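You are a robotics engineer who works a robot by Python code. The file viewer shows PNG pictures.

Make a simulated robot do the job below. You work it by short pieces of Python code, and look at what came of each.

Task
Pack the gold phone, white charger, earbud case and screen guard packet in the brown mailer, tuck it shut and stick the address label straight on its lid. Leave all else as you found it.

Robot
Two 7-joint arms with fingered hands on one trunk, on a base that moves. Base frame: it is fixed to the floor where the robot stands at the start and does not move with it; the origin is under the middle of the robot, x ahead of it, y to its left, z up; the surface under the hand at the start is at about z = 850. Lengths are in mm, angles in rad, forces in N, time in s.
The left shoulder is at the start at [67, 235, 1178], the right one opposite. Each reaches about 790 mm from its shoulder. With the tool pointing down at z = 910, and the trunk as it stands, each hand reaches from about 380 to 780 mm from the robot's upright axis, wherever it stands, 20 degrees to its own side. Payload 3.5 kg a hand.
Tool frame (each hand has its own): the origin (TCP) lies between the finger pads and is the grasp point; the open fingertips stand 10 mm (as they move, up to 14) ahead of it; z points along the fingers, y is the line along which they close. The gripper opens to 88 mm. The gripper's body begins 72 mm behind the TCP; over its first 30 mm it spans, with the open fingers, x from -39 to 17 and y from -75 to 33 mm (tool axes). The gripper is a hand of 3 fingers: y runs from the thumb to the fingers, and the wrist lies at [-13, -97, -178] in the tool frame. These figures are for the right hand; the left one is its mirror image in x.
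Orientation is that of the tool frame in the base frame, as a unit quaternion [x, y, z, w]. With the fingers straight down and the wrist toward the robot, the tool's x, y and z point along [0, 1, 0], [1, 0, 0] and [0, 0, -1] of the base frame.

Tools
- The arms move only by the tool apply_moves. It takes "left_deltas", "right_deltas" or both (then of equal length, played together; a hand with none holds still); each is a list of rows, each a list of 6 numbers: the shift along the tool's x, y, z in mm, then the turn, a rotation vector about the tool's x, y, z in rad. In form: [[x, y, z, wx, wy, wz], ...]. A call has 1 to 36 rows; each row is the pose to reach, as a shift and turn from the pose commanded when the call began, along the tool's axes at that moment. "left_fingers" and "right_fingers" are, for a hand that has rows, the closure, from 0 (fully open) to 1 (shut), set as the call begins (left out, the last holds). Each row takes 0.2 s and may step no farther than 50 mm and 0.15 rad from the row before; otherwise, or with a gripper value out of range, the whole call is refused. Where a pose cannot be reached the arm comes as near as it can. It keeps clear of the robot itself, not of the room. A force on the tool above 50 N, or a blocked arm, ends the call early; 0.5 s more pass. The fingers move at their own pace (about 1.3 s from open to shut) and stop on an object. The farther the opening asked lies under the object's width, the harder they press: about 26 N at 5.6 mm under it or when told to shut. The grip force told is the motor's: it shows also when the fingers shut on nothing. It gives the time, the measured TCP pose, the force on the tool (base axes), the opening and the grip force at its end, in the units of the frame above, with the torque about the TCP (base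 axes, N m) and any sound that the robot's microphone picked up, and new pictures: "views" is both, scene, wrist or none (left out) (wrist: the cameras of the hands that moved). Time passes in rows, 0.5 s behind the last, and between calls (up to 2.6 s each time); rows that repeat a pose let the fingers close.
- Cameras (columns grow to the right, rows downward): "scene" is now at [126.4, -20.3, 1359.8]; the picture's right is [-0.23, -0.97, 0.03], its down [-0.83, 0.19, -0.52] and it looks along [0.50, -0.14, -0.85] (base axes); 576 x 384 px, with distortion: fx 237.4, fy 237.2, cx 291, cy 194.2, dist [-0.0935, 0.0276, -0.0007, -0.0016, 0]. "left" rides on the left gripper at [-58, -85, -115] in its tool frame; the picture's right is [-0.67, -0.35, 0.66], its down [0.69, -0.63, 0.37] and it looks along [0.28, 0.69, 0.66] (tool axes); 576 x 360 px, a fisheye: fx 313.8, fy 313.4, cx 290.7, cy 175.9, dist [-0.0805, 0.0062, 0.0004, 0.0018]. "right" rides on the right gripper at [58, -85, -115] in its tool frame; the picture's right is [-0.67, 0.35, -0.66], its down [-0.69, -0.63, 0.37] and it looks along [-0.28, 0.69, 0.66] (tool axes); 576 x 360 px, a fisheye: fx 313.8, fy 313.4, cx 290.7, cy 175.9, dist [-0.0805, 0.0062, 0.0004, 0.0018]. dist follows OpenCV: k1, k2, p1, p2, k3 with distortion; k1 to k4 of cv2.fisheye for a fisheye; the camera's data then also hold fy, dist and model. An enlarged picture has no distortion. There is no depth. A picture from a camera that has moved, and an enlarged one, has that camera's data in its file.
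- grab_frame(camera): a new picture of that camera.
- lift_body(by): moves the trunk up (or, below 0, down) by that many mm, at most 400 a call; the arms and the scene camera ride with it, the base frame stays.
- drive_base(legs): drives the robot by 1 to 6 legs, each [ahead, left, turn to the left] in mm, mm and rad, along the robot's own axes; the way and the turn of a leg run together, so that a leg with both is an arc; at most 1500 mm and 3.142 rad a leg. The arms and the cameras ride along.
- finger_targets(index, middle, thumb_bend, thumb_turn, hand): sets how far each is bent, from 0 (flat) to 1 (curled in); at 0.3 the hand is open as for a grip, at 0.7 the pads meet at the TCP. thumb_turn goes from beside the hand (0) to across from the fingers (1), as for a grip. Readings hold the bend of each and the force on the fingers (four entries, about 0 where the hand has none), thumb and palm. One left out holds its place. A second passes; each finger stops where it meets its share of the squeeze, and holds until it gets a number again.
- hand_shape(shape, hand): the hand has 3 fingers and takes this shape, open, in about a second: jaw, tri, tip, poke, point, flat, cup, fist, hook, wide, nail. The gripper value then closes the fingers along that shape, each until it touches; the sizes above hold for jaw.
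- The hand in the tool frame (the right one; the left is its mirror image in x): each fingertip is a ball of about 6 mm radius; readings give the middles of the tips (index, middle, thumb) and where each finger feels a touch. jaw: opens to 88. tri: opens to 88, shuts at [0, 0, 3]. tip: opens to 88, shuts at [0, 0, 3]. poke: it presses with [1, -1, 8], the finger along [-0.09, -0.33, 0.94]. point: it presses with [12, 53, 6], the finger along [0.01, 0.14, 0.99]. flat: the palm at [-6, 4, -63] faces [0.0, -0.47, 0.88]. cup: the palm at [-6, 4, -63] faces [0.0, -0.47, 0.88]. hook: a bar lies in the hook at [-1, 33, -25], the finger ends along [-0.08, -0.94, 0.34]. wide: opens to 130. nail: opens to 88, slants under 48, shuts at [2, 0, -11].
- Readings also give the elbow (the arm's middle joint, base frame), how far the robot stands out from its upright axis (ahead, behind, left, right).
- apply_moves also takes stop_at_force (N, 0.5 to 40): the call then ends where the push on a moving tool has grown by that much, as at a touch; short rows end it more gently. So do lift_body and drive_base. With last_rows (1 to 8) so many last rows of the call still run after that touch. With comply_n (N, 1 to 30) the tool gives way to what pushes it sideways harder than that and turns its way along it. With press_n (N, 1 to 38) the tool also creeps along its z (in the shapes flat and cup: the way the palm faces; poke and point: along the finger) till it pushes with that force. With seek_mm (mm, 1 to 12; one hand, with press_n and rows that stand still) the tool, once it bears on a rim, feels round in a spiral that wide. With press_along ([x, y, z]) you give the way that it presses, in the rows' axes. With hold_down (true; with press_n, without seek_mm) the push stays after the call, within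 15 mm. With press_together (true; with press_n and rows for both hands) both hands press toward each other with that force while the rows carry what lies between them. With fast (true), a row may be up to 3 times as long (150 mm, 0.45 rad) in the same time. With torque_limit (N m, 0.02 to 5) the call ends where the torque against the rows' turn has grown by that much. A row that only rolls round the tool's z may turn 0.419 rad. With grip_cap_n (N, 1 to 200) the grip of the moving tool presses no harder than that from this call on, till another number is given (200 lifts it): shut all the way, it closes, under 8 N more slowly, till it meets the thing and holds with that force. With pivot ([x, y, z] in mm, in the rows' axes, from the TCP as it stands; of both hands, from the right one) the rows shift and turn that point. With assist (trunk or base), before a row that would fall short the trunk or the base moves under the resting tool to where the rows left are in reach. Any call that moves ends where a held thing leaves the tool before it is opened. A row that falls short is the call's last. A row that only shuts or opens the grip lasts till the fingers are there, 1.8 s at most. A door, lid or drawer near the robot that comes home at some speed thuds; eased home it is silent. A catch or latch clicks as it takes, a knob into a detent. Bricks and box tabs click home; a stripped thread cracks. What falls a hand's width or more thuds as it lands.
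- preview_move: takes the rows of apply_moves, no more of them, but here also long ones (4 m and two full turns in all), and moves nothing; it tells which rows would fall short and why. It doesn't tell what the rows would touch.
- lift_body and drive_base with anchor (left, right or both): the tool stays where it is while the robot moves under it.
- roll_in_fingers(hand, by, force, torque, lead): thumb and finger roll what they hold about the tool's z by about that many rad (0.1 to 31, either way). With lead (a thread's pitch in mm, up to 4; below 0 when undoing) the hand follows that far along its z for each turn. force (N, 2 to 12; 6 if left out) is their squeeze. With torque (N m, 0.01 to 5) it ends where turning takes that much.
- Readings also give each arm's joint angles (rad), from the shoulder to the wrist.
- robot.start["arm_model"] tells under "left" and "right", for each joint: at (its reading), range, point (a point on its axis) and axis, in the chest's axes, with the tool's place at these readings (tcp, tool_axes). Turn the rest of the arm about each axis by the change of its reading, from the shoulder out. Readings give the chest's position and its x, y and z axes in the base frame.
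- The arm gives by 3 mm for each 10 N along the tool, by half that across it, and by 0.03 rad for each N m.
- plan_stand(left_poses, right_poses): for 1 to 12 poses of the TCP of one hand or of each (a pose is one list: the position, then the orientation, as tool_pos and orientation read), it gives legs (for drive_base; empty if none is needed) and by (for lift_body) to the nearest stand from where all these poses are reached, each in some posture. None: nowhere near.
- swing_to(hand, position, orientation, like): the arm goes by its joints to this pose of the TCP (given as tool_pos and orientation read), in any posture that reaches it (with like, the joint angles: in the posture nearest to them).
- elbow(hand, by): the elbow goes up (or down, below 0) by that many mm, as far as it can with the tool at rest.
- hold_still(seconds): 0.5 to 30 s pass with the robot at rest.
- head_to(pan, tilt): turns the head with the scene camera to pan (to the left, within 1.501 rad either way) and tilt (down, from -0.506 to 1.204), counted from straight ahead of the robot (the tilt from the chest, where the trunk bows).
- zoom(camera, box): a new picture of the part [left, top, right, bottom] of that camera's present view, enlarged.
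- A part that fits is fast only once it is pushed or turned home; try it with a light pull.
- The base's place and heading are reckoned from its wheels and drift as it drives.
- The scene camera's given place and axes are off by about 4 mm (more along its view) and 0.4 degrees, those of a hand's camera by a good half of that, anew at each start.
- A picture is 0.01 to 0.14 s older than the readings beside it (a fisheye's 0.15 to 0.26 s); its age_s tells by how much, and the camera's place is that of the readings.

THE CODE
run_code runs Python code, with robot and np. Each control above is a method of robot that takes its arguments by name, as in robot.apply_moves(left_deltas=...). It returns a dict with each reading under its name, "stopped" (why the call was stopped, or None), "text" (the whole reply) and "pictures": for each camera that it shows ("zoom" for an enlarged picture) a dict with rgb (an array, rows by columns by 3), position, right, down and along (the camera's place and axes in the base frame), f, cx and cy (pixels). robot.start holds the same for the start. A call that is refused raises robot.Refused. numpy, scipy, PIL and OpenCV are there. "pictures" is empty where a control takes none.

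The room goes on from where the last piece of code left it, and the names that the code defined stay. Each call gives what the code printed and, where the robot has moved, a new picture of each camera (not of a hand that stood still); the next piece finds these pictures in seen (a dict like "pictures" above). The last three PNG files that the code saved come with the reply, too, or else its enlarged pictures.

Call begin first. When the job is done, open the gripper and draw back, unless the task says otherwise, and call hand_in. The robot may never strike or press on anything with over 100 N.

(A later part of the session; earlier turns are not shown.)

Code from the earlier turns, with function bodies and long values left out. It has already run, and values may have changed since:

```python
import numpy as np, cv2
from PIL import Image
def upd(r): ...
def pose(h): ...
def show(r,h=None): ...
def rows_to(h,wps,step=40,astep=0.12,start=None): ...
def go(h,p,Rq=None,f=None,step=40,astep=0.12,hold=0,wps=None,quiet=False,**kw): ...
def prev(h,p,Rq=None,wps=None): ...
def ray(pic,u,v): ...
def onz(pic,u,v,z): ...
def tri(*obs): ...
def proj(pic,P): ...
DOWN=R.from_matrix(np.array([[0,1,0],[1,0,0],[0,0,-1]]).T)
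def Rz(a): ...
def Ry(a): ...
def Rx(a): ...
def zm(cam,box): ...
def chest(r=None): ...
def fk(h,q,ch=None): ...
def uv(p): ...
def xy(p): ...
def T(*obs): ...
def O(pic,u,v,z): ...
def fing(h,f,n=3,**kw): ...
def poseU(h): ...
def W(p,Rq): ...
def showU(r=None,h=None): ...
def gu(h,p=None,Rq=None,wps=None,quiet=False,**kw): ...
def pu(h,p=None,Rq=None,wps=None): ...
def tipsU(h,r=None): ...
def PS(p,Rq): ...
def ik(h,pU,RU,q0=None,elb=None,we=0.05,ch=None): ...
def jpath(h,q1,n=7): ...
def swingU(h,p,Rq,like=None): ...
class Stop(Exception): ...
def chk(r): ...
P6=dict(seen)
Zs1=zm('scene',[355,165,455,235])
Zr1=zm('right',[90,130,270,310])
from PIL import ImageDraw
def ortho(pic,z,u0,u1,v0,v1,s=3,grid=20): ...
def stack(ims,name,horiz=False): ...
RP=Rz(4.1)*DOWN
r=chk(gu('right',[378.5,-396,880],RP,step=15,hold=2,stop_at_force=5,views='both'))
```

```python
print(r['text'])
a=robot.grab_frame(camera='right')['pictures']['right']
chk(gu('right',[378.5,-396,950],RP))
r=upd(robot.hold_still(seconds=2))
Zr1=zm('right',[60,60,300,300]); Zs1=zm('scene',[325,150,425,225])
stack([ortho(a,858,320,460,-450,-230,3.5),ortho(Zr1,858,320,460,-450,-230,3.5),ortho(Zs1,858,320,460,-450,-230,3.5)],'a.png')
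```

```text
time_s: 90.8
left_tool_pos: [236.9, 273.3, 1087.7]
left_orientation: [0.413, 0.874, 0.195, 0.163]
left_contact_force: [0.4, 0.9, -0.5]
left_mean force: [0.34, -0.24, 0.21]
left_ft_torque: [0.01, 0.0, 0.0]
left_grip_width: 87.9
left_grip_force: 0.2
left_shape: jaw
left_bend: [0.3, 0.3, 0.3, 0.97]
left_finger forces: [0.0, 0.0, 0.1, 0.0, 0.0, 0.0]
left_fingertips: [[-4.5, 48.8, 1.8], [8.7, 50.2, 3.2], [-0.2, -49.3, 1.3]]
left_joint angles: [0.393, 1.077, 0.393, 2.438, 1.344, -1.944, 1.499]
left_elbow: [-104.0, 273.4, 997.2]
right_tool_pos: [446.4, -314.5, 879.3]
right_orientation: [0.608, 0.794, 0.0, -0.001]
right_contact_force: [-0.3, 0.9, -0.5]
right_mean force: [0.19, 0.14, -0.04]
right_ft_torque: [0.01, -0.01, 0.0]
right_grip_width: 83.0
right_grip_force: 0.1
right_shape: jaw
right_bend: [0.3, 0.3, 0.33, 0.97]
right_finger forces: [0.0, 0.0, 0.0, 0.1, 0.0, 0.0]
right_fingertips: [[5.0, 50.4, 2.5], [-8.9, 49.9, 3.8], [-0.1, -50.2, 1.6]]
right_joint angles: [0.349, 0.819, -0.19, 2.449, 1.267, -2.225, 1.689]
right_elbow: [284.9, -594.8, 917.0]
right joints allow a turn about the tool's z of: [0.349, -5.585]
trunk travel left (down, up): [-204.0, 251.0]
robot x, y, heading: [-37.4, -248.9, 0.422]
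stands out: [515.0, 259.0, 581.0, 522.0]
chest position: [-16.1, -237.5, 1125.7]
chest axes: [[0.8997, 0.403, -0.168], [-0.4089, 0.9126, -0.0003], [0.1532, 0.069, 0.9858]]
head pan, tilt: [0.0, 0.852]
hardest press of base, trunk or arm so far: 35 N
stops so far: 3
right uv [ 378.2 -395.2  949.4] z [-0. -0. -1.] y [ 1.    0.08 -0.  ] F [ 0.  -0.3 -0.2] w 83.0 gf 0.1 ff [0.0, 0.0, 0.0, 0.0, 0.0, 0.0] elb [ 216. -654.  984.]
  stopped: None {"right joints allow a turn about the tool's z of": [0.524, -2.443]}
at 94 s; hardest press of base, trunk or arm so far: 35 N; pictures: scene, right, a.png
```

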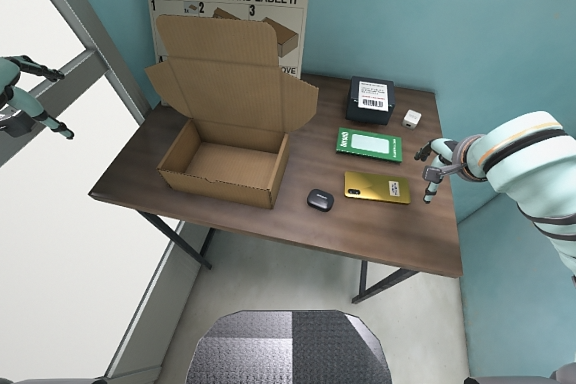

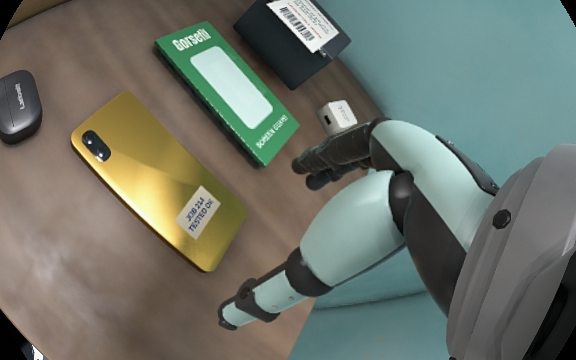

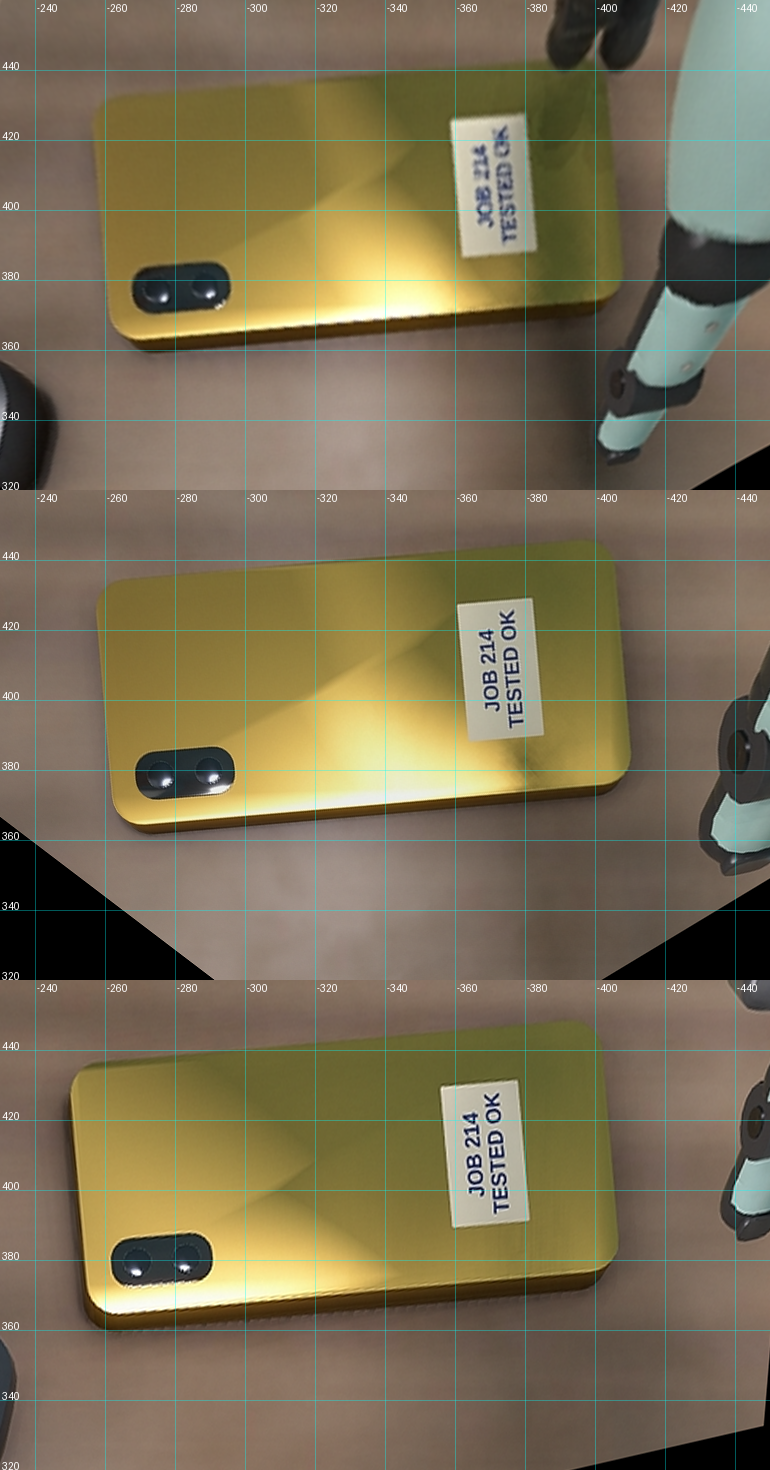

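```python
RP=Rz(4.3)*DOWN
chk(gu('right',[404,-332,930],RP))
r=chk(gu('right',[404,-332,880],RP,step=15,hold=2,stop_at_force=5,views='both'))
print(tipsU('right'))
ortho(r['pictures']['right'],858,320,480,-450,-230,3.5).save('a.png')
```

```text
right uv [ 406.4 -331.6  928.9] z [-0. -0. -1.] y [ 1.    0.08 -0.  ] F [-0.8 -0.   0. ] w 83.0 gf 0.2 ff [0.0, 0.1, 0.0, 0.0, 0.0, 0.0] elb [ 254. -591.  961.]
  stopped: None {"right joints allow a turn about the tool's z of": [0.524, -2.618]}
right uv [ 404.1 -334.1  881.8] z [ 0.01 -0.   -1.  ] y [1.   0.07 0.01] F [-0.2  0.2  0.3] w 83.0 gf 0.1 ff [0.0, 0.0, 0.0, 0.0, 0.0, 0.0] elb [ 222. -595.  925.]
  stopped: None {'left_mean force': [0.01, 0.0, 0.17], 'right_mean force': [0.03, -0.17, 0.03], "right joints allow a turn about the tool's z of": [0.175, -5.585]}
[[ 454.1 -325.6  879.6]
 [ 454.5 -339.5  878.3]
 [ 354.  -337.6  879.9]]
at 98 s; hardest press of base, trunk or arm so far: 35 N; pictures: scene, right, a.png
```

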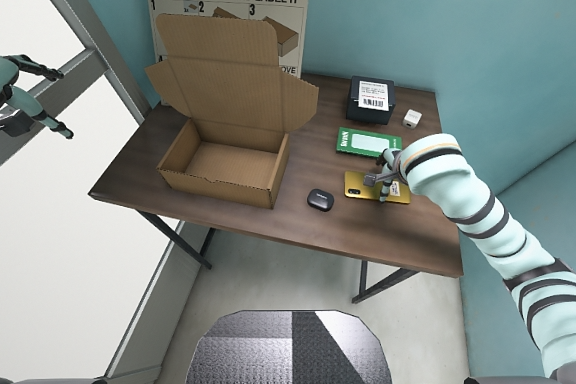

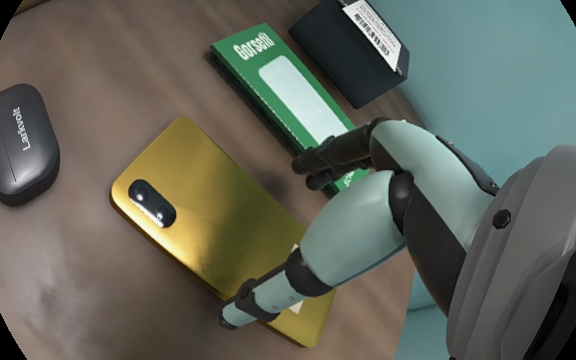

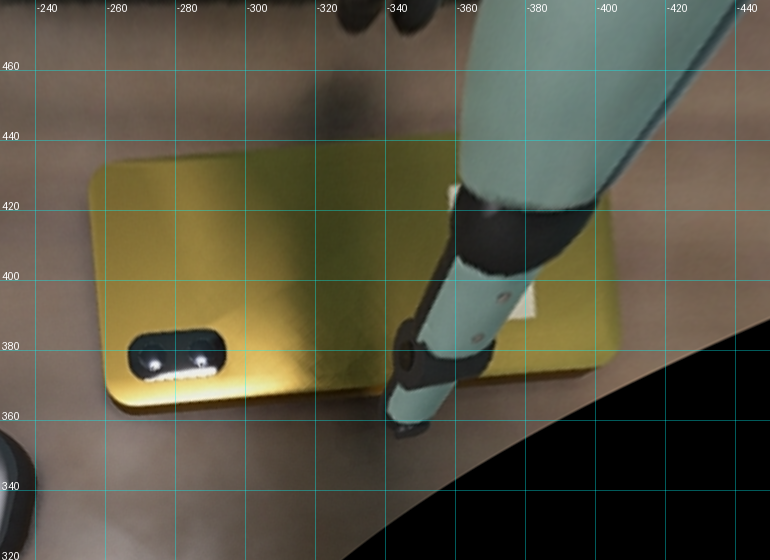

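```python
r=chk(upd(robot.elbow(hand='right',by=90))); showU(r,'right')
r=gu('right',[403.5,-331,852],RP,step=3,stop_at_force=3)
print(tipsU('right'),uv(r['right_elbow']))
```

```text
right uv [ 403.1 -333.1  882.2] z [ 0.01 -0.   -1.  ] y [1.   0.07 0.01] F [-0.6  0.8  0.3] w 83.0 gf 0.1 ff [0.1, 0.0, 0.1, 0.0, 0.0, 0.1] elb [ 258. -632. 1014.]
right uv [ 404.3 -330.7  859.5] z [ 0.  0. -1.] y [1.   0.08 0.  ] F [ 0.9 -0.5  0.5] w 83.0 gf 0.1 ff [0.0, 0.7, 0.0, 0.0, 0.2, 0.0] elb [ 252. -631. 1000.]
  stopped: stopped in row 10 (right hand): the force on the tool changed by as much as was asked; the commanded pose now lies on the row's line, as far along as the tool got {'right_touch': [None, [-7.8, 51.7, 9.1], None], "right joints allow a turn about the tool's z of": [0.524, -5.585], 'stopped in row 10 (right hand)': "the force on the tool changed by as much as was asked; the commanded pose now lies on the row's line, as far along as the tool got"}
[[ 454.1 -321.9  857.1]
 [ 454.7 -335.8  855.8]
 [ 354.2 -334.6  857.8]] [ 252.279 -630.815 1000.5  ]
at 101 s; hardest press of base, trunk or arm so far: 35 N; pictures: scene, right
```

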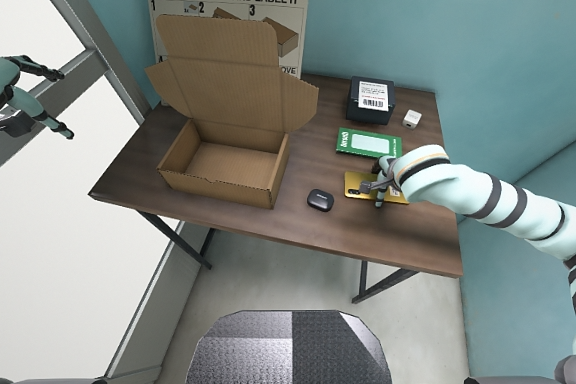

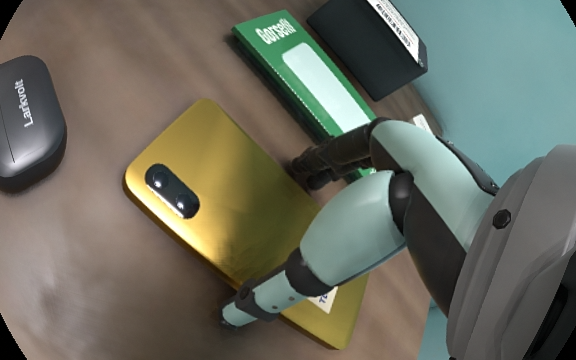

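```python
r=fing('right',1.0,6,grip_cap_n=14,press_n=2); showU(r,'right'); print(tipsU('right'))
p,Rq=poseU('right')
r=gu('right',p+[0,0,25],Rq,step=5,hold=3); print(tipsU('right'))
zm('scene',[325,150,425,225])
```

```text
right uv [ 404.3 -330.8  859.9] z [ 0.  0. -1.] y [1.   0.08 0.  ] F [ 0.9 -0.8  2. ] w 67.6 gf 14.0 ff [9.0, 6.7, 0.0, 0.0, 13.0, 0.0] elb [ 252. -631. 1000.]
  stopped: None {'left_mean force': [-0.13, -0.04, 0.0], 'right_mean force': [0.57, 0.2, 1.98], 'right_touch': [[4.9, 36.7, 3.1], [-8.7, 37.9, 6.1], [0.2, -36.1, 1.6]], "right joints allow a turn about the tool's z of": [0.524, -5.585]}
[[ 443.  -323.2  856.9]
 [ 444.8 -337.2  857.1]
 [ 363.3 -333.6  856.9]]
right uv [ 402.8 -330.9  885. ] z [ 0.  0. -1.] y [1.   0.08 0.  ] F [-0.  1. -2.] w 67.4 gf 13.4 ff [8.6, 4.6, 0.0, 0.0, 13.3, 0.0] elb [ 258. -635. 1016.]
  stopped: None {'left_mean force': [-0.26, 0.09, -0.15], 'right_mean force': [-0.28, 0.15, -1.71], 'right_touch': [[4.7, 34.8, 2.9], [-8.5, 37.1, 2.7], [-0.4, -36.9, 1.6]], "right joints allow a turn about the tool's z of": [0.524, -5.585]}
[[ 441.4 -323.3  881.8]
 [ 442.3 -337.   882.1]
 [ 361.8 -333.7  882.2]]
at 105 s; hardest press of base, trunk or arm so far: 35 N; pictures: scene, right, 120_zoom.png
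```

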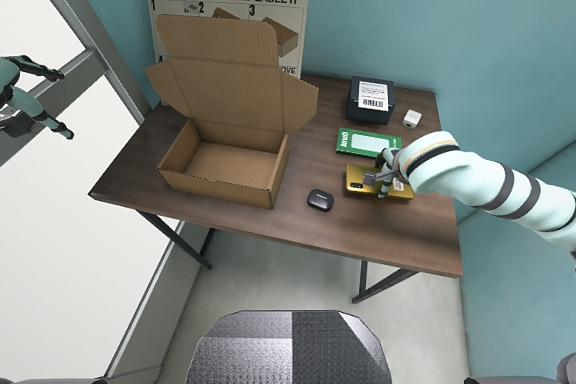

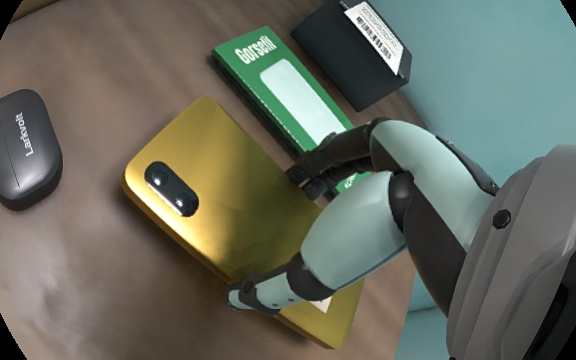

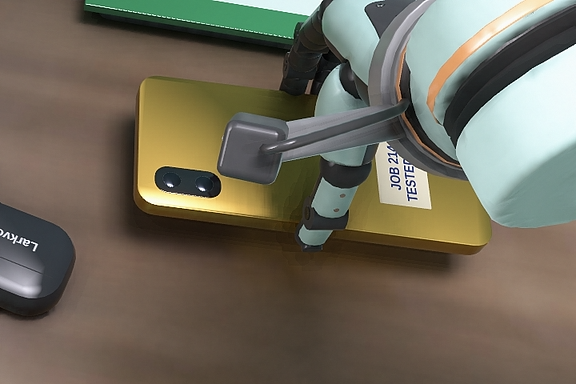

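```python
r=chk(upd(robot.head_to(pan=0.3,tilt=0.8)))
Zs3=zm('scene',[200,10,400,230])
Zl3=zm('left',[400,0,576,360])
```

```text
at 107 s; hardest press of base, trunk or arm so far: 35 N; pictures: scene, 123_zoom.png, 124_zoom.png
```

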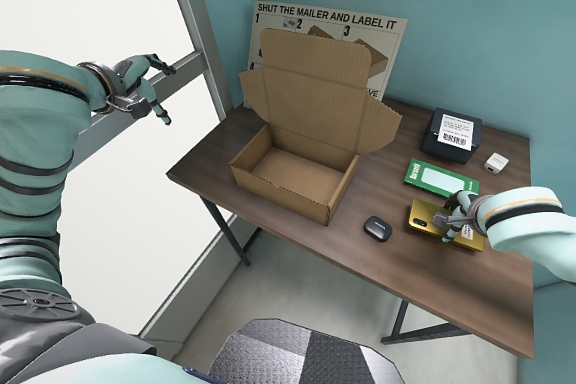

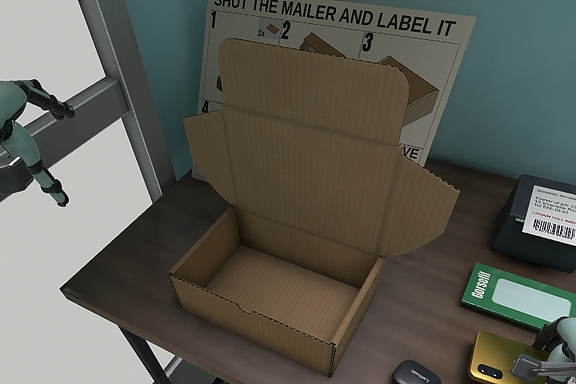

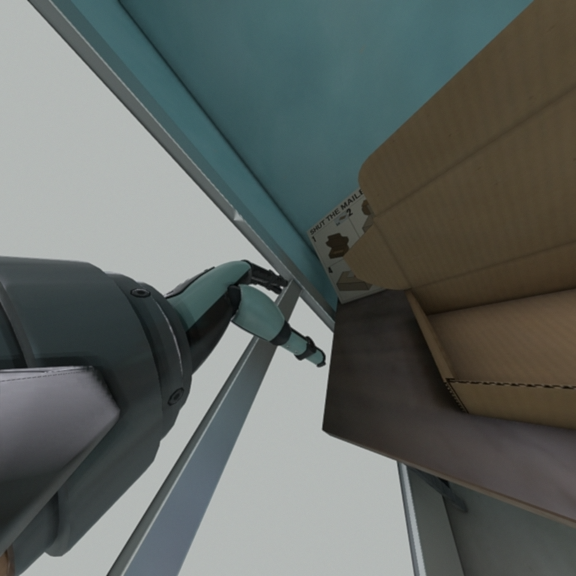

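```python
print('FRb',O(Zs3,331,377,850),'FLb',O(Zs3,182,307,850),O(Zl3,466,413,850))
for z in (920,925,930,935): print(z,'FRt',O(Zs3,335,344,z),'FLt',O(Zs3,167,274,z),O(Zl3,446,380,z),'BRt',O(Zs3,383,257,z),'BLt',O(Zs3,231,205,z),O(Zl3,407,291,z))
print(T((Zs3,167,274),(Zl3,446,380)),T((Zs3,182,307),(Zl3,466,413)),T((Zs3,231,205),(Zl3,407,291)),T((Zs3,183,117),(Zl3,343,257)))
stack([ortho(Zs3,928,270,490,-150,170,2.5),ortho(Zl3,928,270,490,-150,170,2.5)],'a.png')
pu('right',wps=[([400,-331,990],RP),([372,-200,990],DOWN),([372,12,990],DOWN),([378,12,862],DOWN)])
```

```text
FRb [ 298.1 -105.5  850. ] FLb [298.5 144.4 850. ] [294.5 134.1 850. ]
920 FRt [ 305.  -101.7  920. ] FLt [299.9 151.  920. ] [299.8 134.1 920. ] BRt [ 465.7 -100.6  920. ] BLt [465.1 152.5 920. ] [460.8 132.  920. ]
925 FRt [ 301.9 -102.6  925. ] FLt [296.9 146.9 925. ] [297.5 133.8 925. ] BRt [ 460.7 -101.6  925. ] BLt [460.1 148.4 925. ] [455.1 131.7 925. ]
930 FRt [ 298.9 -103.5  930. ] FLt [293.9 142.8 930. ] [295.2 133.4 930. ] BRt [ 455.6 -102.5  930. ] BLt [455.  144.3 930. ] [449.3 131.4 930. ]
935 FRt [ 295.8 -104.4  935. ] FLt [291.  138.7 935. ] [292.9 133.1 935. ] BRt [ 450.5 -103.5  935. ] BLt [450.  140.2 935. ] [443.6 131.1 935. ]
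(array([288. , 132.8, 942.5]), [1.3, 1.3]) (array([289.5, 133.1, 866.5]), [0.6, 0.6]) (array([437.5, 131.1, 943.7]), [2.6, 2.6]) (array([ 442.1,  189.1, 1059.6]), [2.9, 2.9])
every row is in reach
right fingertips at the last pose, as now bent (base frame): [[406.0, 97.0, 859.0], [408.0, 83.0, 859.0], [329.0, 76.0, 859.0]]
at 107 s; hardest press of base, trunk or arm so far: 35 N; pictures: scene, a.png
```

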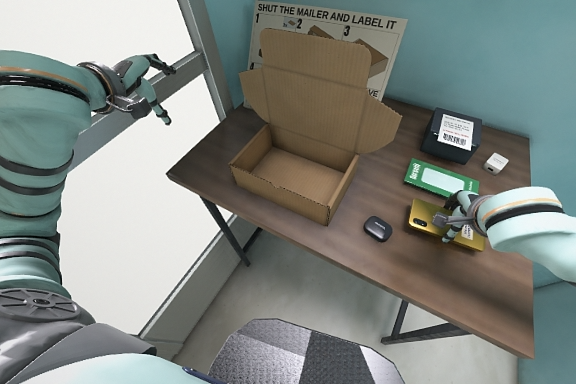

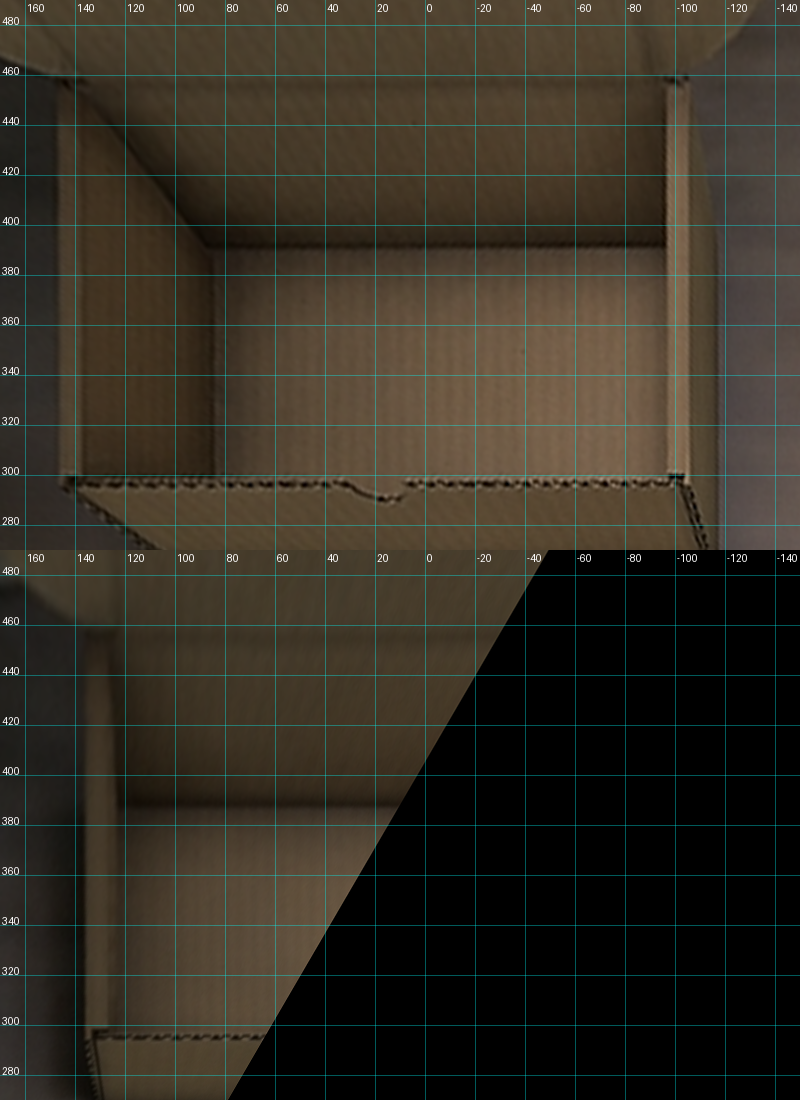

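```python
chk(gu('right',wps=[([400,-331,985],RP)],step=20))
r=chk(gu('right',wps=[([370,-230,985],DOWN),([368,14,985],DOWN)],step=20,views='both'))
Zr=zm('right',[0,0,400,360])
```

```text
right uv [ 400.1 -333.2  984.2] z [ 0.  0. -1.] y [1.   0.08 0.  ] F [ 0.6 -0.  -2. ] w 67.4 gf 14.0 ff [8.6, 4.7, 0.0, 0.0, 13.3, 0.1] elb [ 283. -634. 1095.]
  stopped: None {'right_touch': [[5.3, 35.0, 3.0], [-9.8, 35.5, 3.3], [0.1, -37.2, 1.8]], "right joints allow a turn about the tool's z of": [0.524, -2.443]}
right uv [368.7  14.6 985.5] z [-0. -0. -1.] y [ 1. -0. -0.] F [ 0.9  0.2 -2. ] w 67.5 gf 14.1 ff [8.2, 5.0, 0.0, 0.0, 13.2, 0.0] elb [ 305. -284. 1141.]
  stopped: None {'right_touch': [[4.5, 35.4, 3.7], [-8.4, 35.2, 2.6], [-0.6, -36.9, 2.4]], "right joints allow a turn about the tool's z of": [0.524, -2.618]}
at 113 s; hardest press of base, trunk or arm so far: 35 N; pictures: scene, right, 130_zoom.png
```

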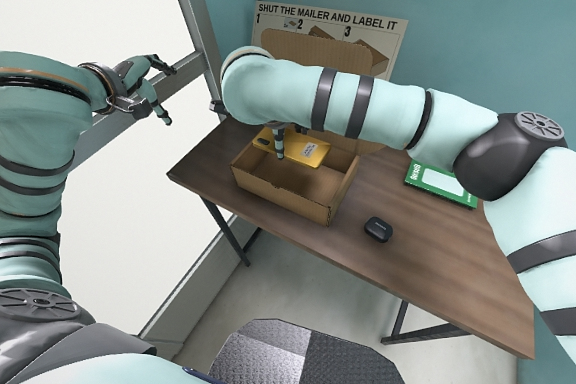

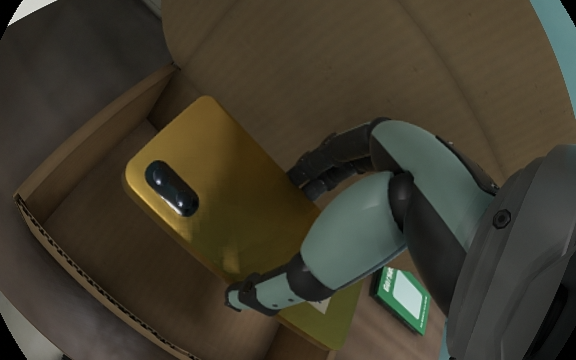

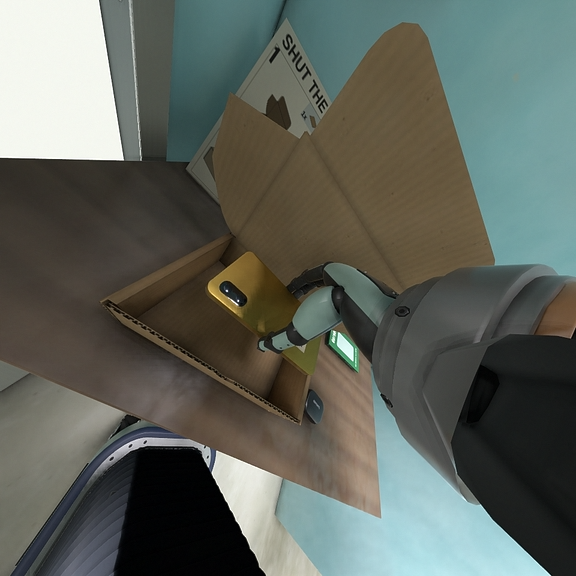

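```python
print(O(Zr,102,303,928),O(Zr,300,424,928),O(Zr,229,236,928))
r=gu('right',[380,14,930],DOWN,step=10,stop_at_force=3,views='both'); chk(r)
r=gu('right',[381,14,858],DOWN,step=4,stop_at_force=3.5,views='both'); print(tipsU('right'))
```

```text
[296.9 133.8 928. ] [ 297.8 -111.4  928. ] [449.  131.7 928. ]
right uv [380.3  12.8 930. ] z [-0. -0. -1.] y [ 1.  0. -0.] F [-0.5  0.5 -1.2] w 67.4 gf 14.0 ff [9.4, 4.2, 0.2, 0.0, 13.5, 0.0] elb [ 306. -291. 1110.]
  stopped: None {'right_touch': [[4.2, 35.4, 2.6], [-9.1, 34.8, 3.0], [0.1, -36.8, 1.9]], "right joints allow a turn about the tool's z of": [0.524, -2.443]}
right uv [380.8  15.  863.6] z [ 0.  0. -1.] y [1. 0. 0.] F [-1.4 -0.6 -0.2] w 68.3 gf 14.5 ff [8.8, 4.6, 0.1, 0.0, 13.3, 0.1] elb [ 297. -285. 1069.]
  stopped: stopped in row 19 (right hand): the force on the tool changed by as much as was asked; the commanded pose now lies on the row's line, as far along as the tool got {'right_touch': [[6.3, 34.4, 3.6], [-9.6, 35.6, 2.7], [0.2, -37.3, 2.2]], "right joints allow a turn about the tool's z of": [0.524, -2.443], 'stopped in row 19 (right hand)': "the force on the tool changed by as much as was asked; the commanded pose now lies on the row's line, as far along as the tool got"}
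[[419.7  21.3 859.4]
 [419.7   6.1 860.7]
 [340.9  14.7 859.9]]
at 120 s; hardest press of base, trunk or arm so far: 35 N; pictures: scene, right
```

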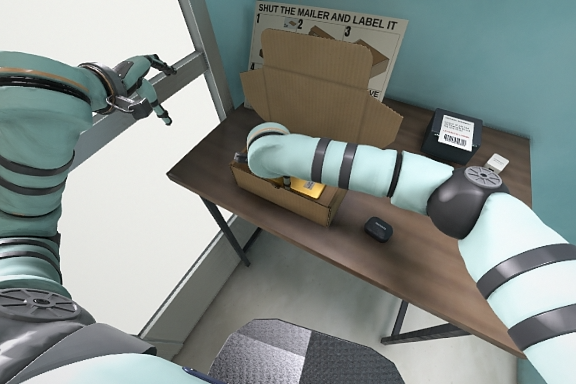

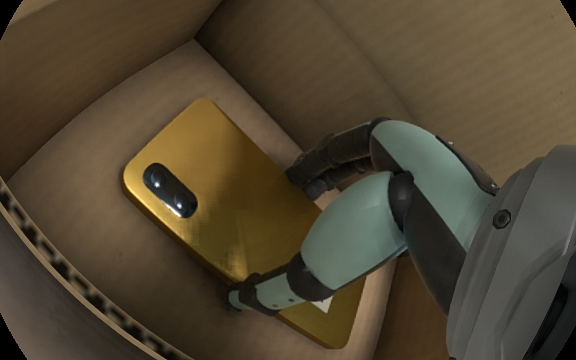

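```python
r=fing('right',0.0,4); showU(r,'right')
chk(gu('right',wps=[([378,14,900],DOWN),([368,14,985],DOWN)],step=15,stop_at_force=5))
chk(gu('right',wps=[([372,-230,985],DOWN),([480,-340,960],DOWN)],step=30))
r=chk(upd(robot.head_to(pan=0.0,tilt=0.8)))
Zr1=zm('right',[100,40,320,260]); Zs1=zm('scene',[320,125,420,195])
```

```text
right uv [380.5  14.9 863.8] z [-0. -0. -1.] y [ 1.  0. -0.] F [ 0.8 -0.8 -0.9] w 87.1 gf 0.1 ff [0.1, 0.0, 0.0, 0.0, 0.0, 0.0] elb [ 297. -285. 1069.]
  stopped: None {'left_mean force': [-0.08, 0.0, -0.01], 'right_mean force': [0.06, 0.28, 0.09], "right joints allow a turn about the tool's z of": [0.524, -2.443]}
right uv [368.8  12.6 983.8] z [-0. -0. -1.] y [ 1.  0. -0.] F [-0.2 -0.1 -0.5] w 87.1 gf 0.1 ff [0.0, 0.0, 0.1, 0.1, 0.0, 0.1] elb [ 307. -286. 1139.]
  stopped: None {"right joints allow a turn about the tool's z of": [0.524, -2.618]}
right uv [ 478.3 -339.6  959.1] z [ 0.  0. -1.] y [ 1.   -0.01  0.  ] F [-0.2 -0.4  0. ] w 87.1 gf 0.1 ff [0.0, 0.1, 0.0, 0.1, 0.0, 0.1] elb [ 290. -623. 1099.]
  stopped: None {"right joints allow a turn about the tool's z of": [0.698, -2.443]}
at 133 s; hardest press of base, trunk or arm so far: 35 N; pictures: scene, right, 139_zoom.png, 140_zoom.png
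```

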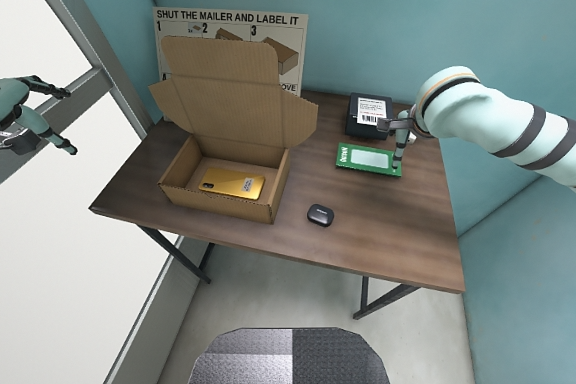

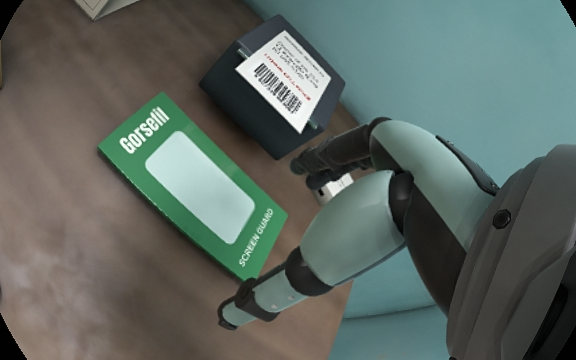

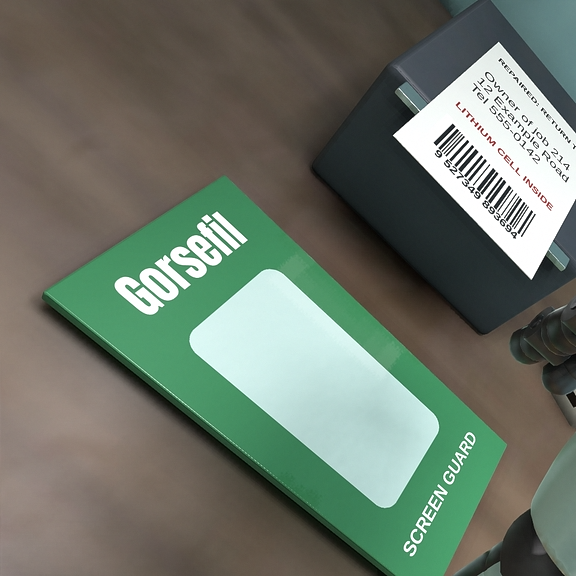

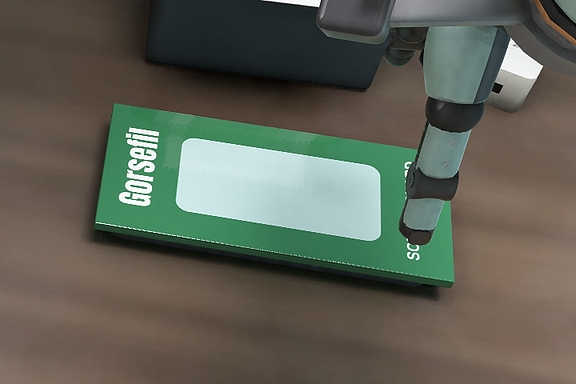

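```python
P7=dict(seen)
print(T((Zr1,44,293),(Zs1,96,223),(P6['right'],176,47)),T((Zr1,225,177),(Zs1,114,103),(P6['right'],226,35)))
for z in (855,860,865): print(z,O(Zr1,44,293,z),O(P6['right'],176,47,z),O(Zr1,225,177,z),O(P6['right'],226,35,z),O(Zr1,508,446,z),O(P6['right'],293,130,z))
r=chk(gu('right',[400,-340,885],Ry(-25)*DOWN,step=20,stop_at_force=5,views='wrist'))
c=proj(r['pictures']['right'],xy([500,-305,858]))[0];print(c)
Zr2=zm('right',[c[0]-110,c[1]-110,c[0]+110,c[1]+110])
```

```text
(array([ 493.4, -222.6,  859.8]), [3.1, 3.0, 0.2]) (array([ 584.1, -222.1,  855.9]), [4.1, 2.5, 2.6])
855 [ 493.7 -224.2  855. ] [ 497.6 -219.5  855. ] [ 580.  -224.3  855. ] [ 589.2 -221.   855. ] [ 580.9 -396.3  855. ] [ 586.9 -390.3  855. ]
860 [ 491.4 -225.5  860. ] [ 493.1 -222.6  860. ] [ 575.7 -225.6  860. ] [ 583.1 -224.   860. ] [ 576.6 -393.7  860. ] [ 580.8 -390.2  860. ]
865 [ 489.1 -226.8  865. ] [ 488.7 -225.6  865. ] [ 571.4 -226.9  865. ] [ 576.9 -227.1  865. ] [ 572.3 -391.1  865. ] [ 574.7 -390.1  865. ]
right uv [ 400.2 -339.6  883.9] z [ 0.42  0.01 -0.91] y [0.91 0.   0.42] F [-0.1  0.5 -0.2] w 87.1 gf 0.1 ff [0.0, 0.0, 0.0, 0.0, 0.0, 0.0] elb [ 249. -643. 1017.]
  stopped: None {"right joints allow a turn about the tool's z of": [1.396, -1.571]}
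[233.636 149.169]
at 138 s; hardest press of base, trunk or arm so far: 35 N; pictures: scene, right, 143_zoom.png
```

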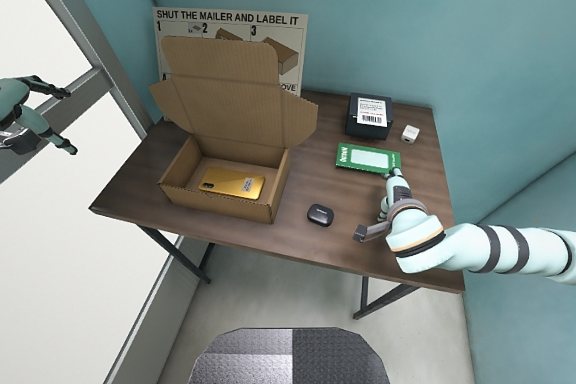

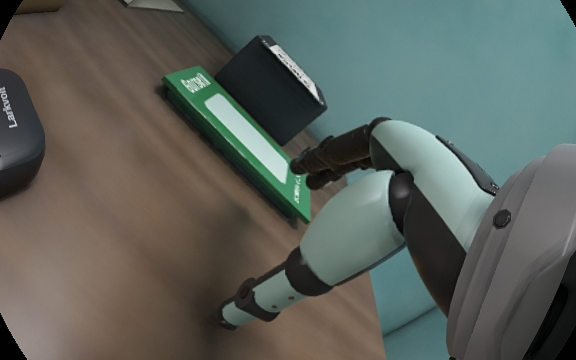

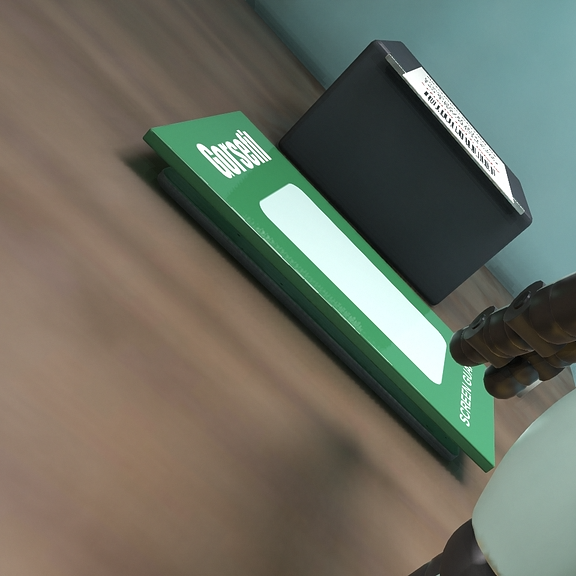

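```python
print('FL top',T((Zr1,44,293),(Zr2,150,128),(P6['right'],176,47)))
print('BL top',T((Zr1,225,177),(Zr2,241,111),(P6['right'],226,35)))
print('FR top',T((Zr2,495,465),(P6['right'],254,159),(P7['right'],251,283)))
def onu(pic,px,py,u):
    o,d=ray(pic,px,py);o=uv(o);d=uv(d);return (o+d*(u-o[0])/d[0]).round(1)
def onv(pic,px,py,v):
    o,d=ray(pic,px,py);o=uv(o);d=uv(d);return (o+d*(v-o[1])/d[1]).round(1)
print(onu(Zr2,150,128,490),onu(Zr2,142,138,490),onu(Zr2,495,465,490),onu(Zr2,487,473,490))
print('slab bottom',O(Zr2,158,185,850),O(Zr2,300,320,850),O(Zr2,447,466,850))
stack([ortho(Zr1,863,470,600,-410,-200,3.5),ortho(Zr2,863,470,600,-410,-200,3.5),ortho(P6['right'],863,470,600,-410,-200,3.5)],'a.png')
print('dispenser bottom',O(Zr2,279,146,850),O(Zr2,433,305,850),O(Zr1,311,168,850),O(Zr1,483,335,850))
print('label front',T((Zr1,392,137),(Zr2,403,76)),T((Zr1,531,279),(Zr2,514,208)))
```

```text
FL top (array([ 489.2, -225.8,  864.4]), [0.9, 0.5, 0.4])
BL top (array([ 573.8, -226.7,  865. ]), [1.8, 1.2, 2.3])
FR top (array([ 493.2, -390.5,  862.1]), [1.0, 0.7, 1.4])
[ 490.  -225.1  864. ] [ 490.  -225.2  859.6] [ 490.  -389.6  864.1] [ 490.  -390.3  859.5]
slab bottom [ 493.6 -236.7  850. ] [ 493.8 -300.1  850. ] [ 489.9 -377.8  850. ]
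dispenser bottom [ 630.6 -239.2  850. ] [ 632.2 -356.   850. ] [ 625.  -240.1  850. ] [ 628.8 -356.6  850. ]
label front (array([ 589.8, -261.6,  924.4]), [0.1, 0.1]) (array([ 595.9, -337.9,  922.7]), [0.8, 0.8])
at 138 s; hardest press of base, trunk or arm so far: 35 N; pictures: a.png
```

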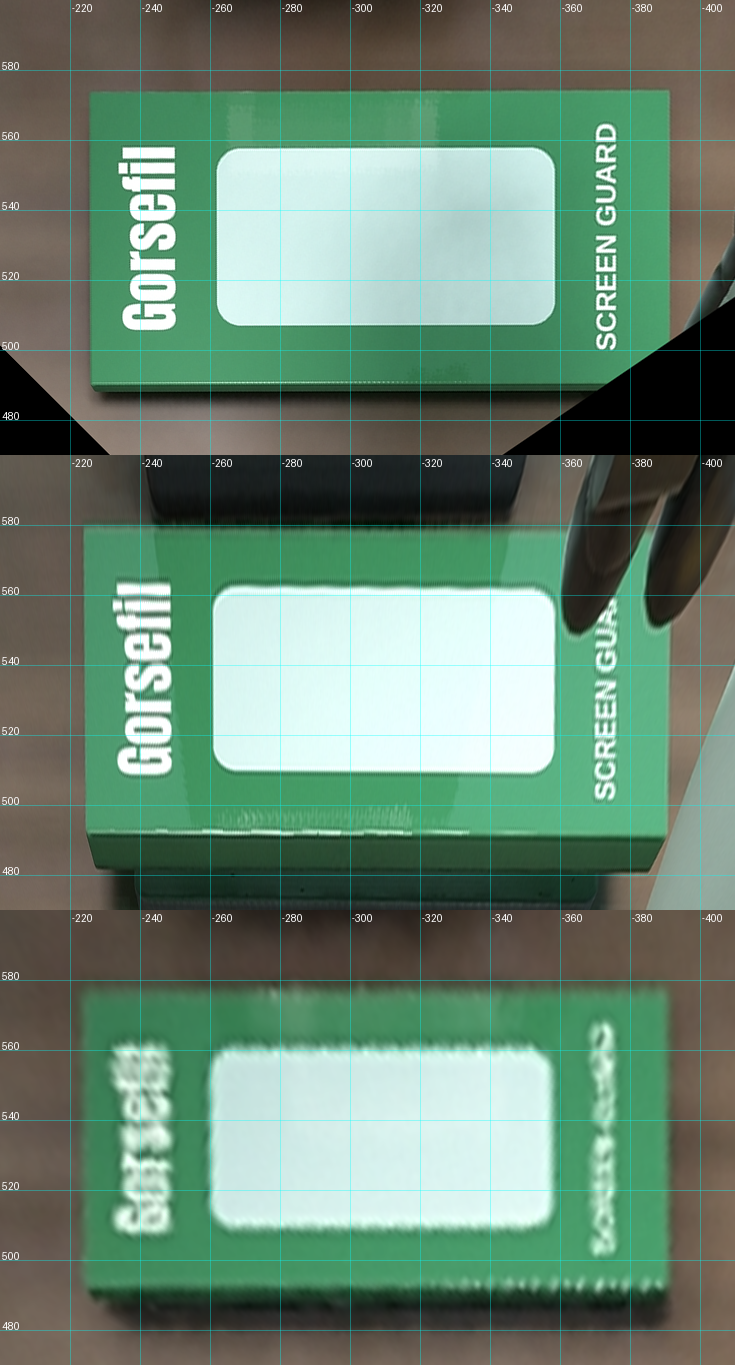

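```python
chk(gu('right',[470,-362,930],DOWN,step=20))
r=upd(robot.hand_shape(shape='wide',hand='right'))
r=fing('right',0.23,6); showU(r,'right'); print(r['right_fingertips'])
chk(gu('right',[500,-362,885],DOWN,step=10,stop_at_force=3))
r=chk(gu('right',[531,-362,882],DOWN,step=6,hold=2,stop_at_force=3,views='both')); print(tipsU('right'))
zm('scene',[330,90,430,190])
zm('right',[180,20,420,260])
```

```text
right uv [ 469.3 -360.6  932.2] z [-0.  0. -1.] y [ 1. -0. -0.] F [ 0.4  0.2 -0.9] w 87.1 gf 0.0 ff [0.0, 0.0, 0.0, 0.0, 0.0, 0.0] elb [ 272. -644. 1096.]
  stopped: None {"right joints allow a turn about the tool's z of": [0.698, -2.618]}
right uv [ 469.2 -360.7  931.9] z [ 0.  0. -1.] y [ 1. -0.  0.] F [0.5 0.1 1.2] w 101.2 gf 0.1 ff [0.1, 0.0, 0.0, 0.0, 0.0, 0.1] elb [ 272. -644. 1096.]
  stopped: None {'left_mean force': [0.1, 0.12, 0.03], 'right_mean force': [-0.17, -0.12, 0.15], "right joints allow a turn about the tool's z of": [0.698, -2.618]}
[[5.5, 55.2, -1.4], [-9.5, 56.6, 0.0], [-0.5, -56.2, -2.2]]
right uv [ 501.3 -363.   883.8] z [ 0. -0. -1.] y [ 1. -0.  0.] F [-0.4  0.3  0.2] w 101.3 gf 0.1 ff [0.1, 0.0, 0.0, 0.0, 0.0, 0.1] elb [ 275. -636. 1066.]
  stopped: None {"right joints allow a turn about the tool's z of": [0.873, -2.793]}
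right uv [ 529.9 -363.   883.1] z [-0. -0. -1.] y [ 1. -0. -0.] F [-0.5 -0.2  0.2] w 101.3 gf 0.1 ff [0.1, 0.1, 0.0, 0.1, 0.0, 0.0] elb [ 284. -622. 1066.]
  stopped: None {'left_mean force': [0.16, 0.09, 0.15], 'right_mean force': [0.18, 0.35, -0.22], "right joints allow a turn about the tool's z of": [0.873, -2.793]}
[[ 585.1 -357.7  884.4]
 [ 586.4 -372.7  883. ]
 [ 473.7 -363.4  885.4]]
at 147 s; hardest press of base, trunk or arm so far: 35 N; pictures: scene, right, 150_zoom.png, 151_zoom.png
```

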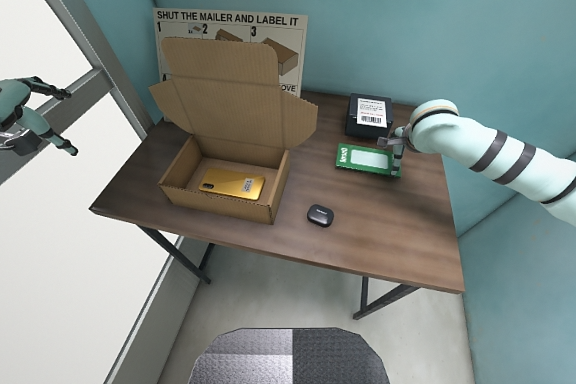

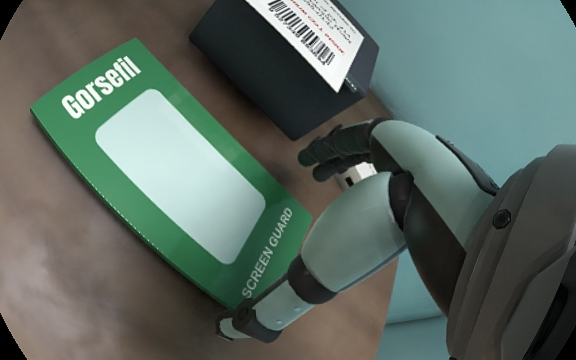

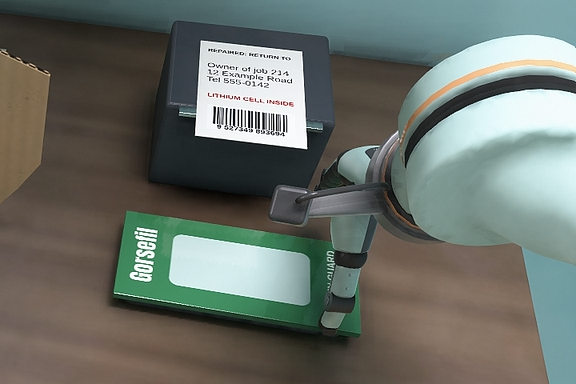

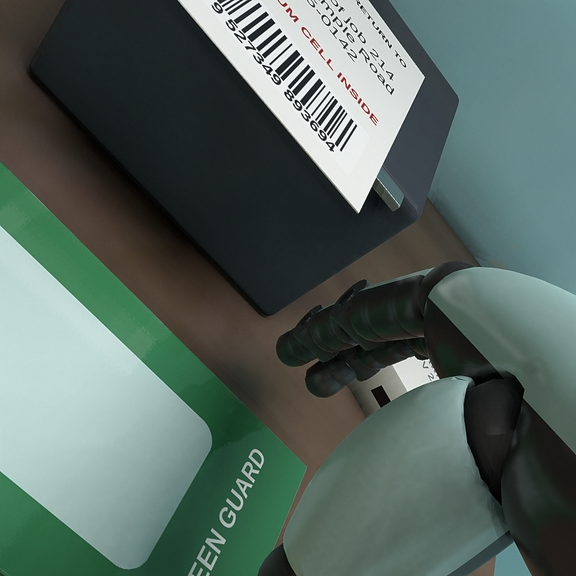

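```python
r=chk(gu('right',[532,-358,863.5],DOWN,step=4,hold=2,stop_at_force=3)); print(tipsU('right'))
p,Rq=poseU('right')
r=fing('right',0.7,7,grip_cap_n=12); showU(r,'right'); print(tipsU('right'))
```

```text
right uv [ 531.8 -357.5  863.1] z [-0. -0. -1.] y [ 1. -0. -0.] F [-0.5 -0.2 -0.1] w 101.3 gf 0.0 ff [0.0, 0.0, 0.0, 0.0, 0.1, 0.0] elb [ 287. -619. 1050.]
  stopped: None {'left_mean force': [0.01, -0.27, -0.09], 'right_mean force': [0.31, -0.21, -0.18], "right joints allow a turn about the tool's z of": [1.047, -2.793]}
[[ 587.  -352.2  864.4]
 [ 588.4 -367.2  863. ]
 [ 475.6 -357.8  865.4]]
right uv [ 531.5 -356.7  864. ] z [-0. -0. -1.] y [ 1. -0. -0.] F [-0.3 -0.5  3.3] w 80.6 gf 11.8 ff [7.9, 3.5, 0.0, 0.1, 11.9, 0.1] elb [ 286. -618. 1050.]
  stopped: None {'left_mean force': [0.11, -0.1, 0.01], 'right_mean force': [-0.26, 0.02, 1.47], 'right_touch': [[5.9, 40.3, -3.0], [-8.6, 41.0, 1.0], [0.4, -44.7, -1.5]], "right joints allow a turn about the tool's z of": [1.047, -2.793]}
[[ 575.8 -351.5  859.8]
 [ 575.5 -366.2  859.7]
 [ 482.1 -357.1  861.8]]
at 151 s; hardest press of base, trunk or arm so far: 35 N; pictures: scene, right
```

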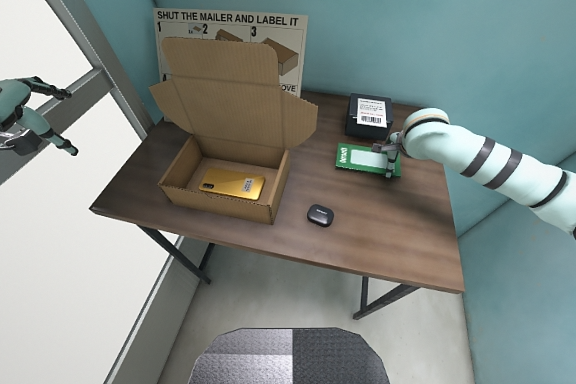

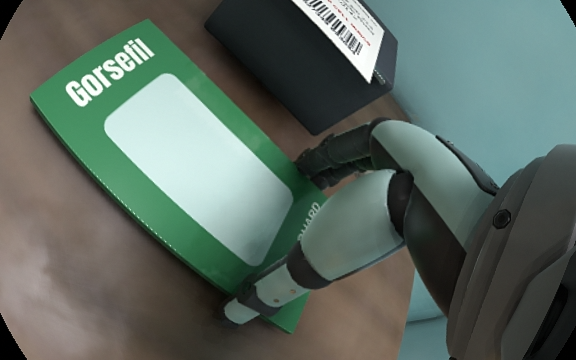

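```python
p,Rq=poseU('right')
r=gu('right',p+[-6,0,22],Rq,step=4,hold=3,views='both'); print(tipsU('right'))
zm('scene',[320,110,430,195])
```

```text
right uv [ 527.4 -356.6  879.9] z [-0. -0. -1.] y [ 1. -0. -0.] F [-0.6  0.   0.4] w 35.4 gf 11.8 ff [0.0, 0.0, 0.1, 0.0, 0.0, 0.0] elb [ 288. -621. 1060.]
  stopped: stopped in row 7 (right hand): the held thing left the tool; the commanded pose is now the measured one {"right joints allow a turn about the tool's z of": [0.873, -2.793], 'stopped in row 7 (right hand)': 'the held thing left the tool; the commanded pose is now the measured one'}
[[ 547.8 -351.8  876.8]
 [ 554.3 -365.6  878.7]
 [ 508.1 -356.3  878.5]]
at 152 s; hardest press of base, trunk or arm so far: 35 N; pictures: scene, right, 157_zoom.png
```

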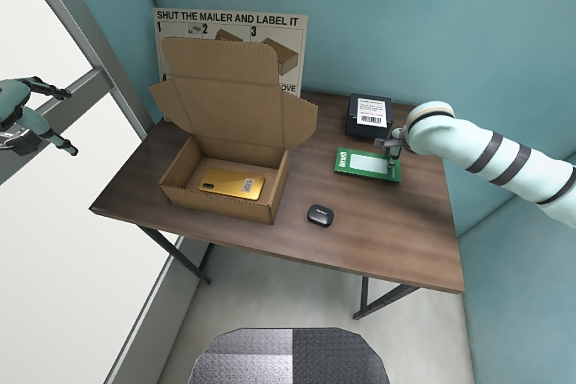

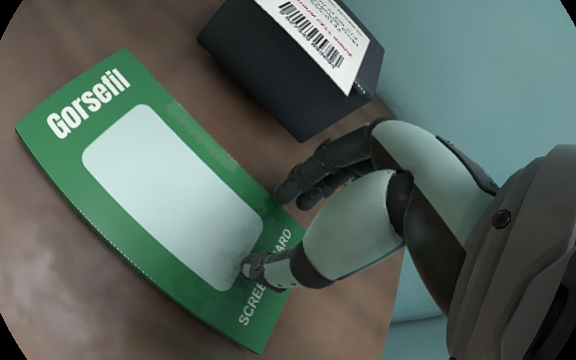

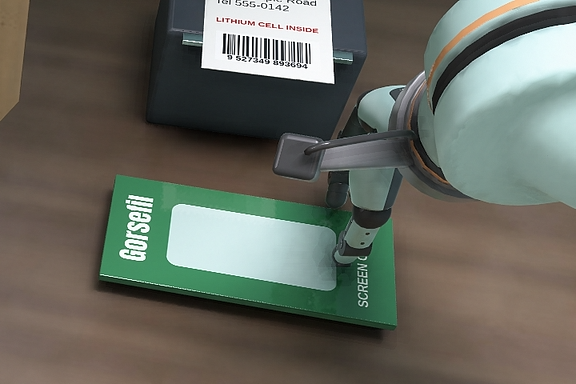

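```python
chk(gu('right',[480,-345,950],DOWN,step=15,f=0.23))
Zr1=zm('right',[70,60,320,310])
r=chk(gu('right',[390,-340,885],Ry(-25)*DOWN,step=20,stop_at_force=5,views='wrist'))
c=proj(r['pictures']['right'],xy([490,-305,858]))[0];print(c)
Zr2=zm('right',[c[0]-120,c[1]-120,c[0]+120,c[1]+120])
Image.fromarray(Zr2['rgb']).save('b.png')
stack([ortho(Zr1,864,450,600,-410,-200,3.5),ortho(Zr2,850,450,600,-410,-200,3.5)],'a.png')
```

```text
right uv [ 480.8 -344.8  952.8] z [ 0. -0. -1.] y [ 1. -0.  0.] F [-0.5  0.7  0.2] w 99.0 gf 0.0 ff [0.1, 0.1, 0.0, 0.0, 0.0, 0.0] elb [ 287. -631. 1098.]
  stopped: None {"right joints allow a turn about the tool's z of": [0.698, -2.443]}
right uv [ 388.1 -341.   881.8] z [ 0.42 -0.   -0.91] y [0.91 0.   0.42] F [0.1 0.8 0.5] w 99.0 gf 0.1 ff [0.1, 0.0, 0.1, 0.0, 0.1, 0.0] elb [ 248. -641. 1012.]
  stopped: None {"right joints allow a turn about the tool's z of": [1.222, 0.0]}
[235.582 143.788]
at 159 s; hardest press of base, trunk or arm so far: 35 N; pictures: scene, right, b.png, a.png
```

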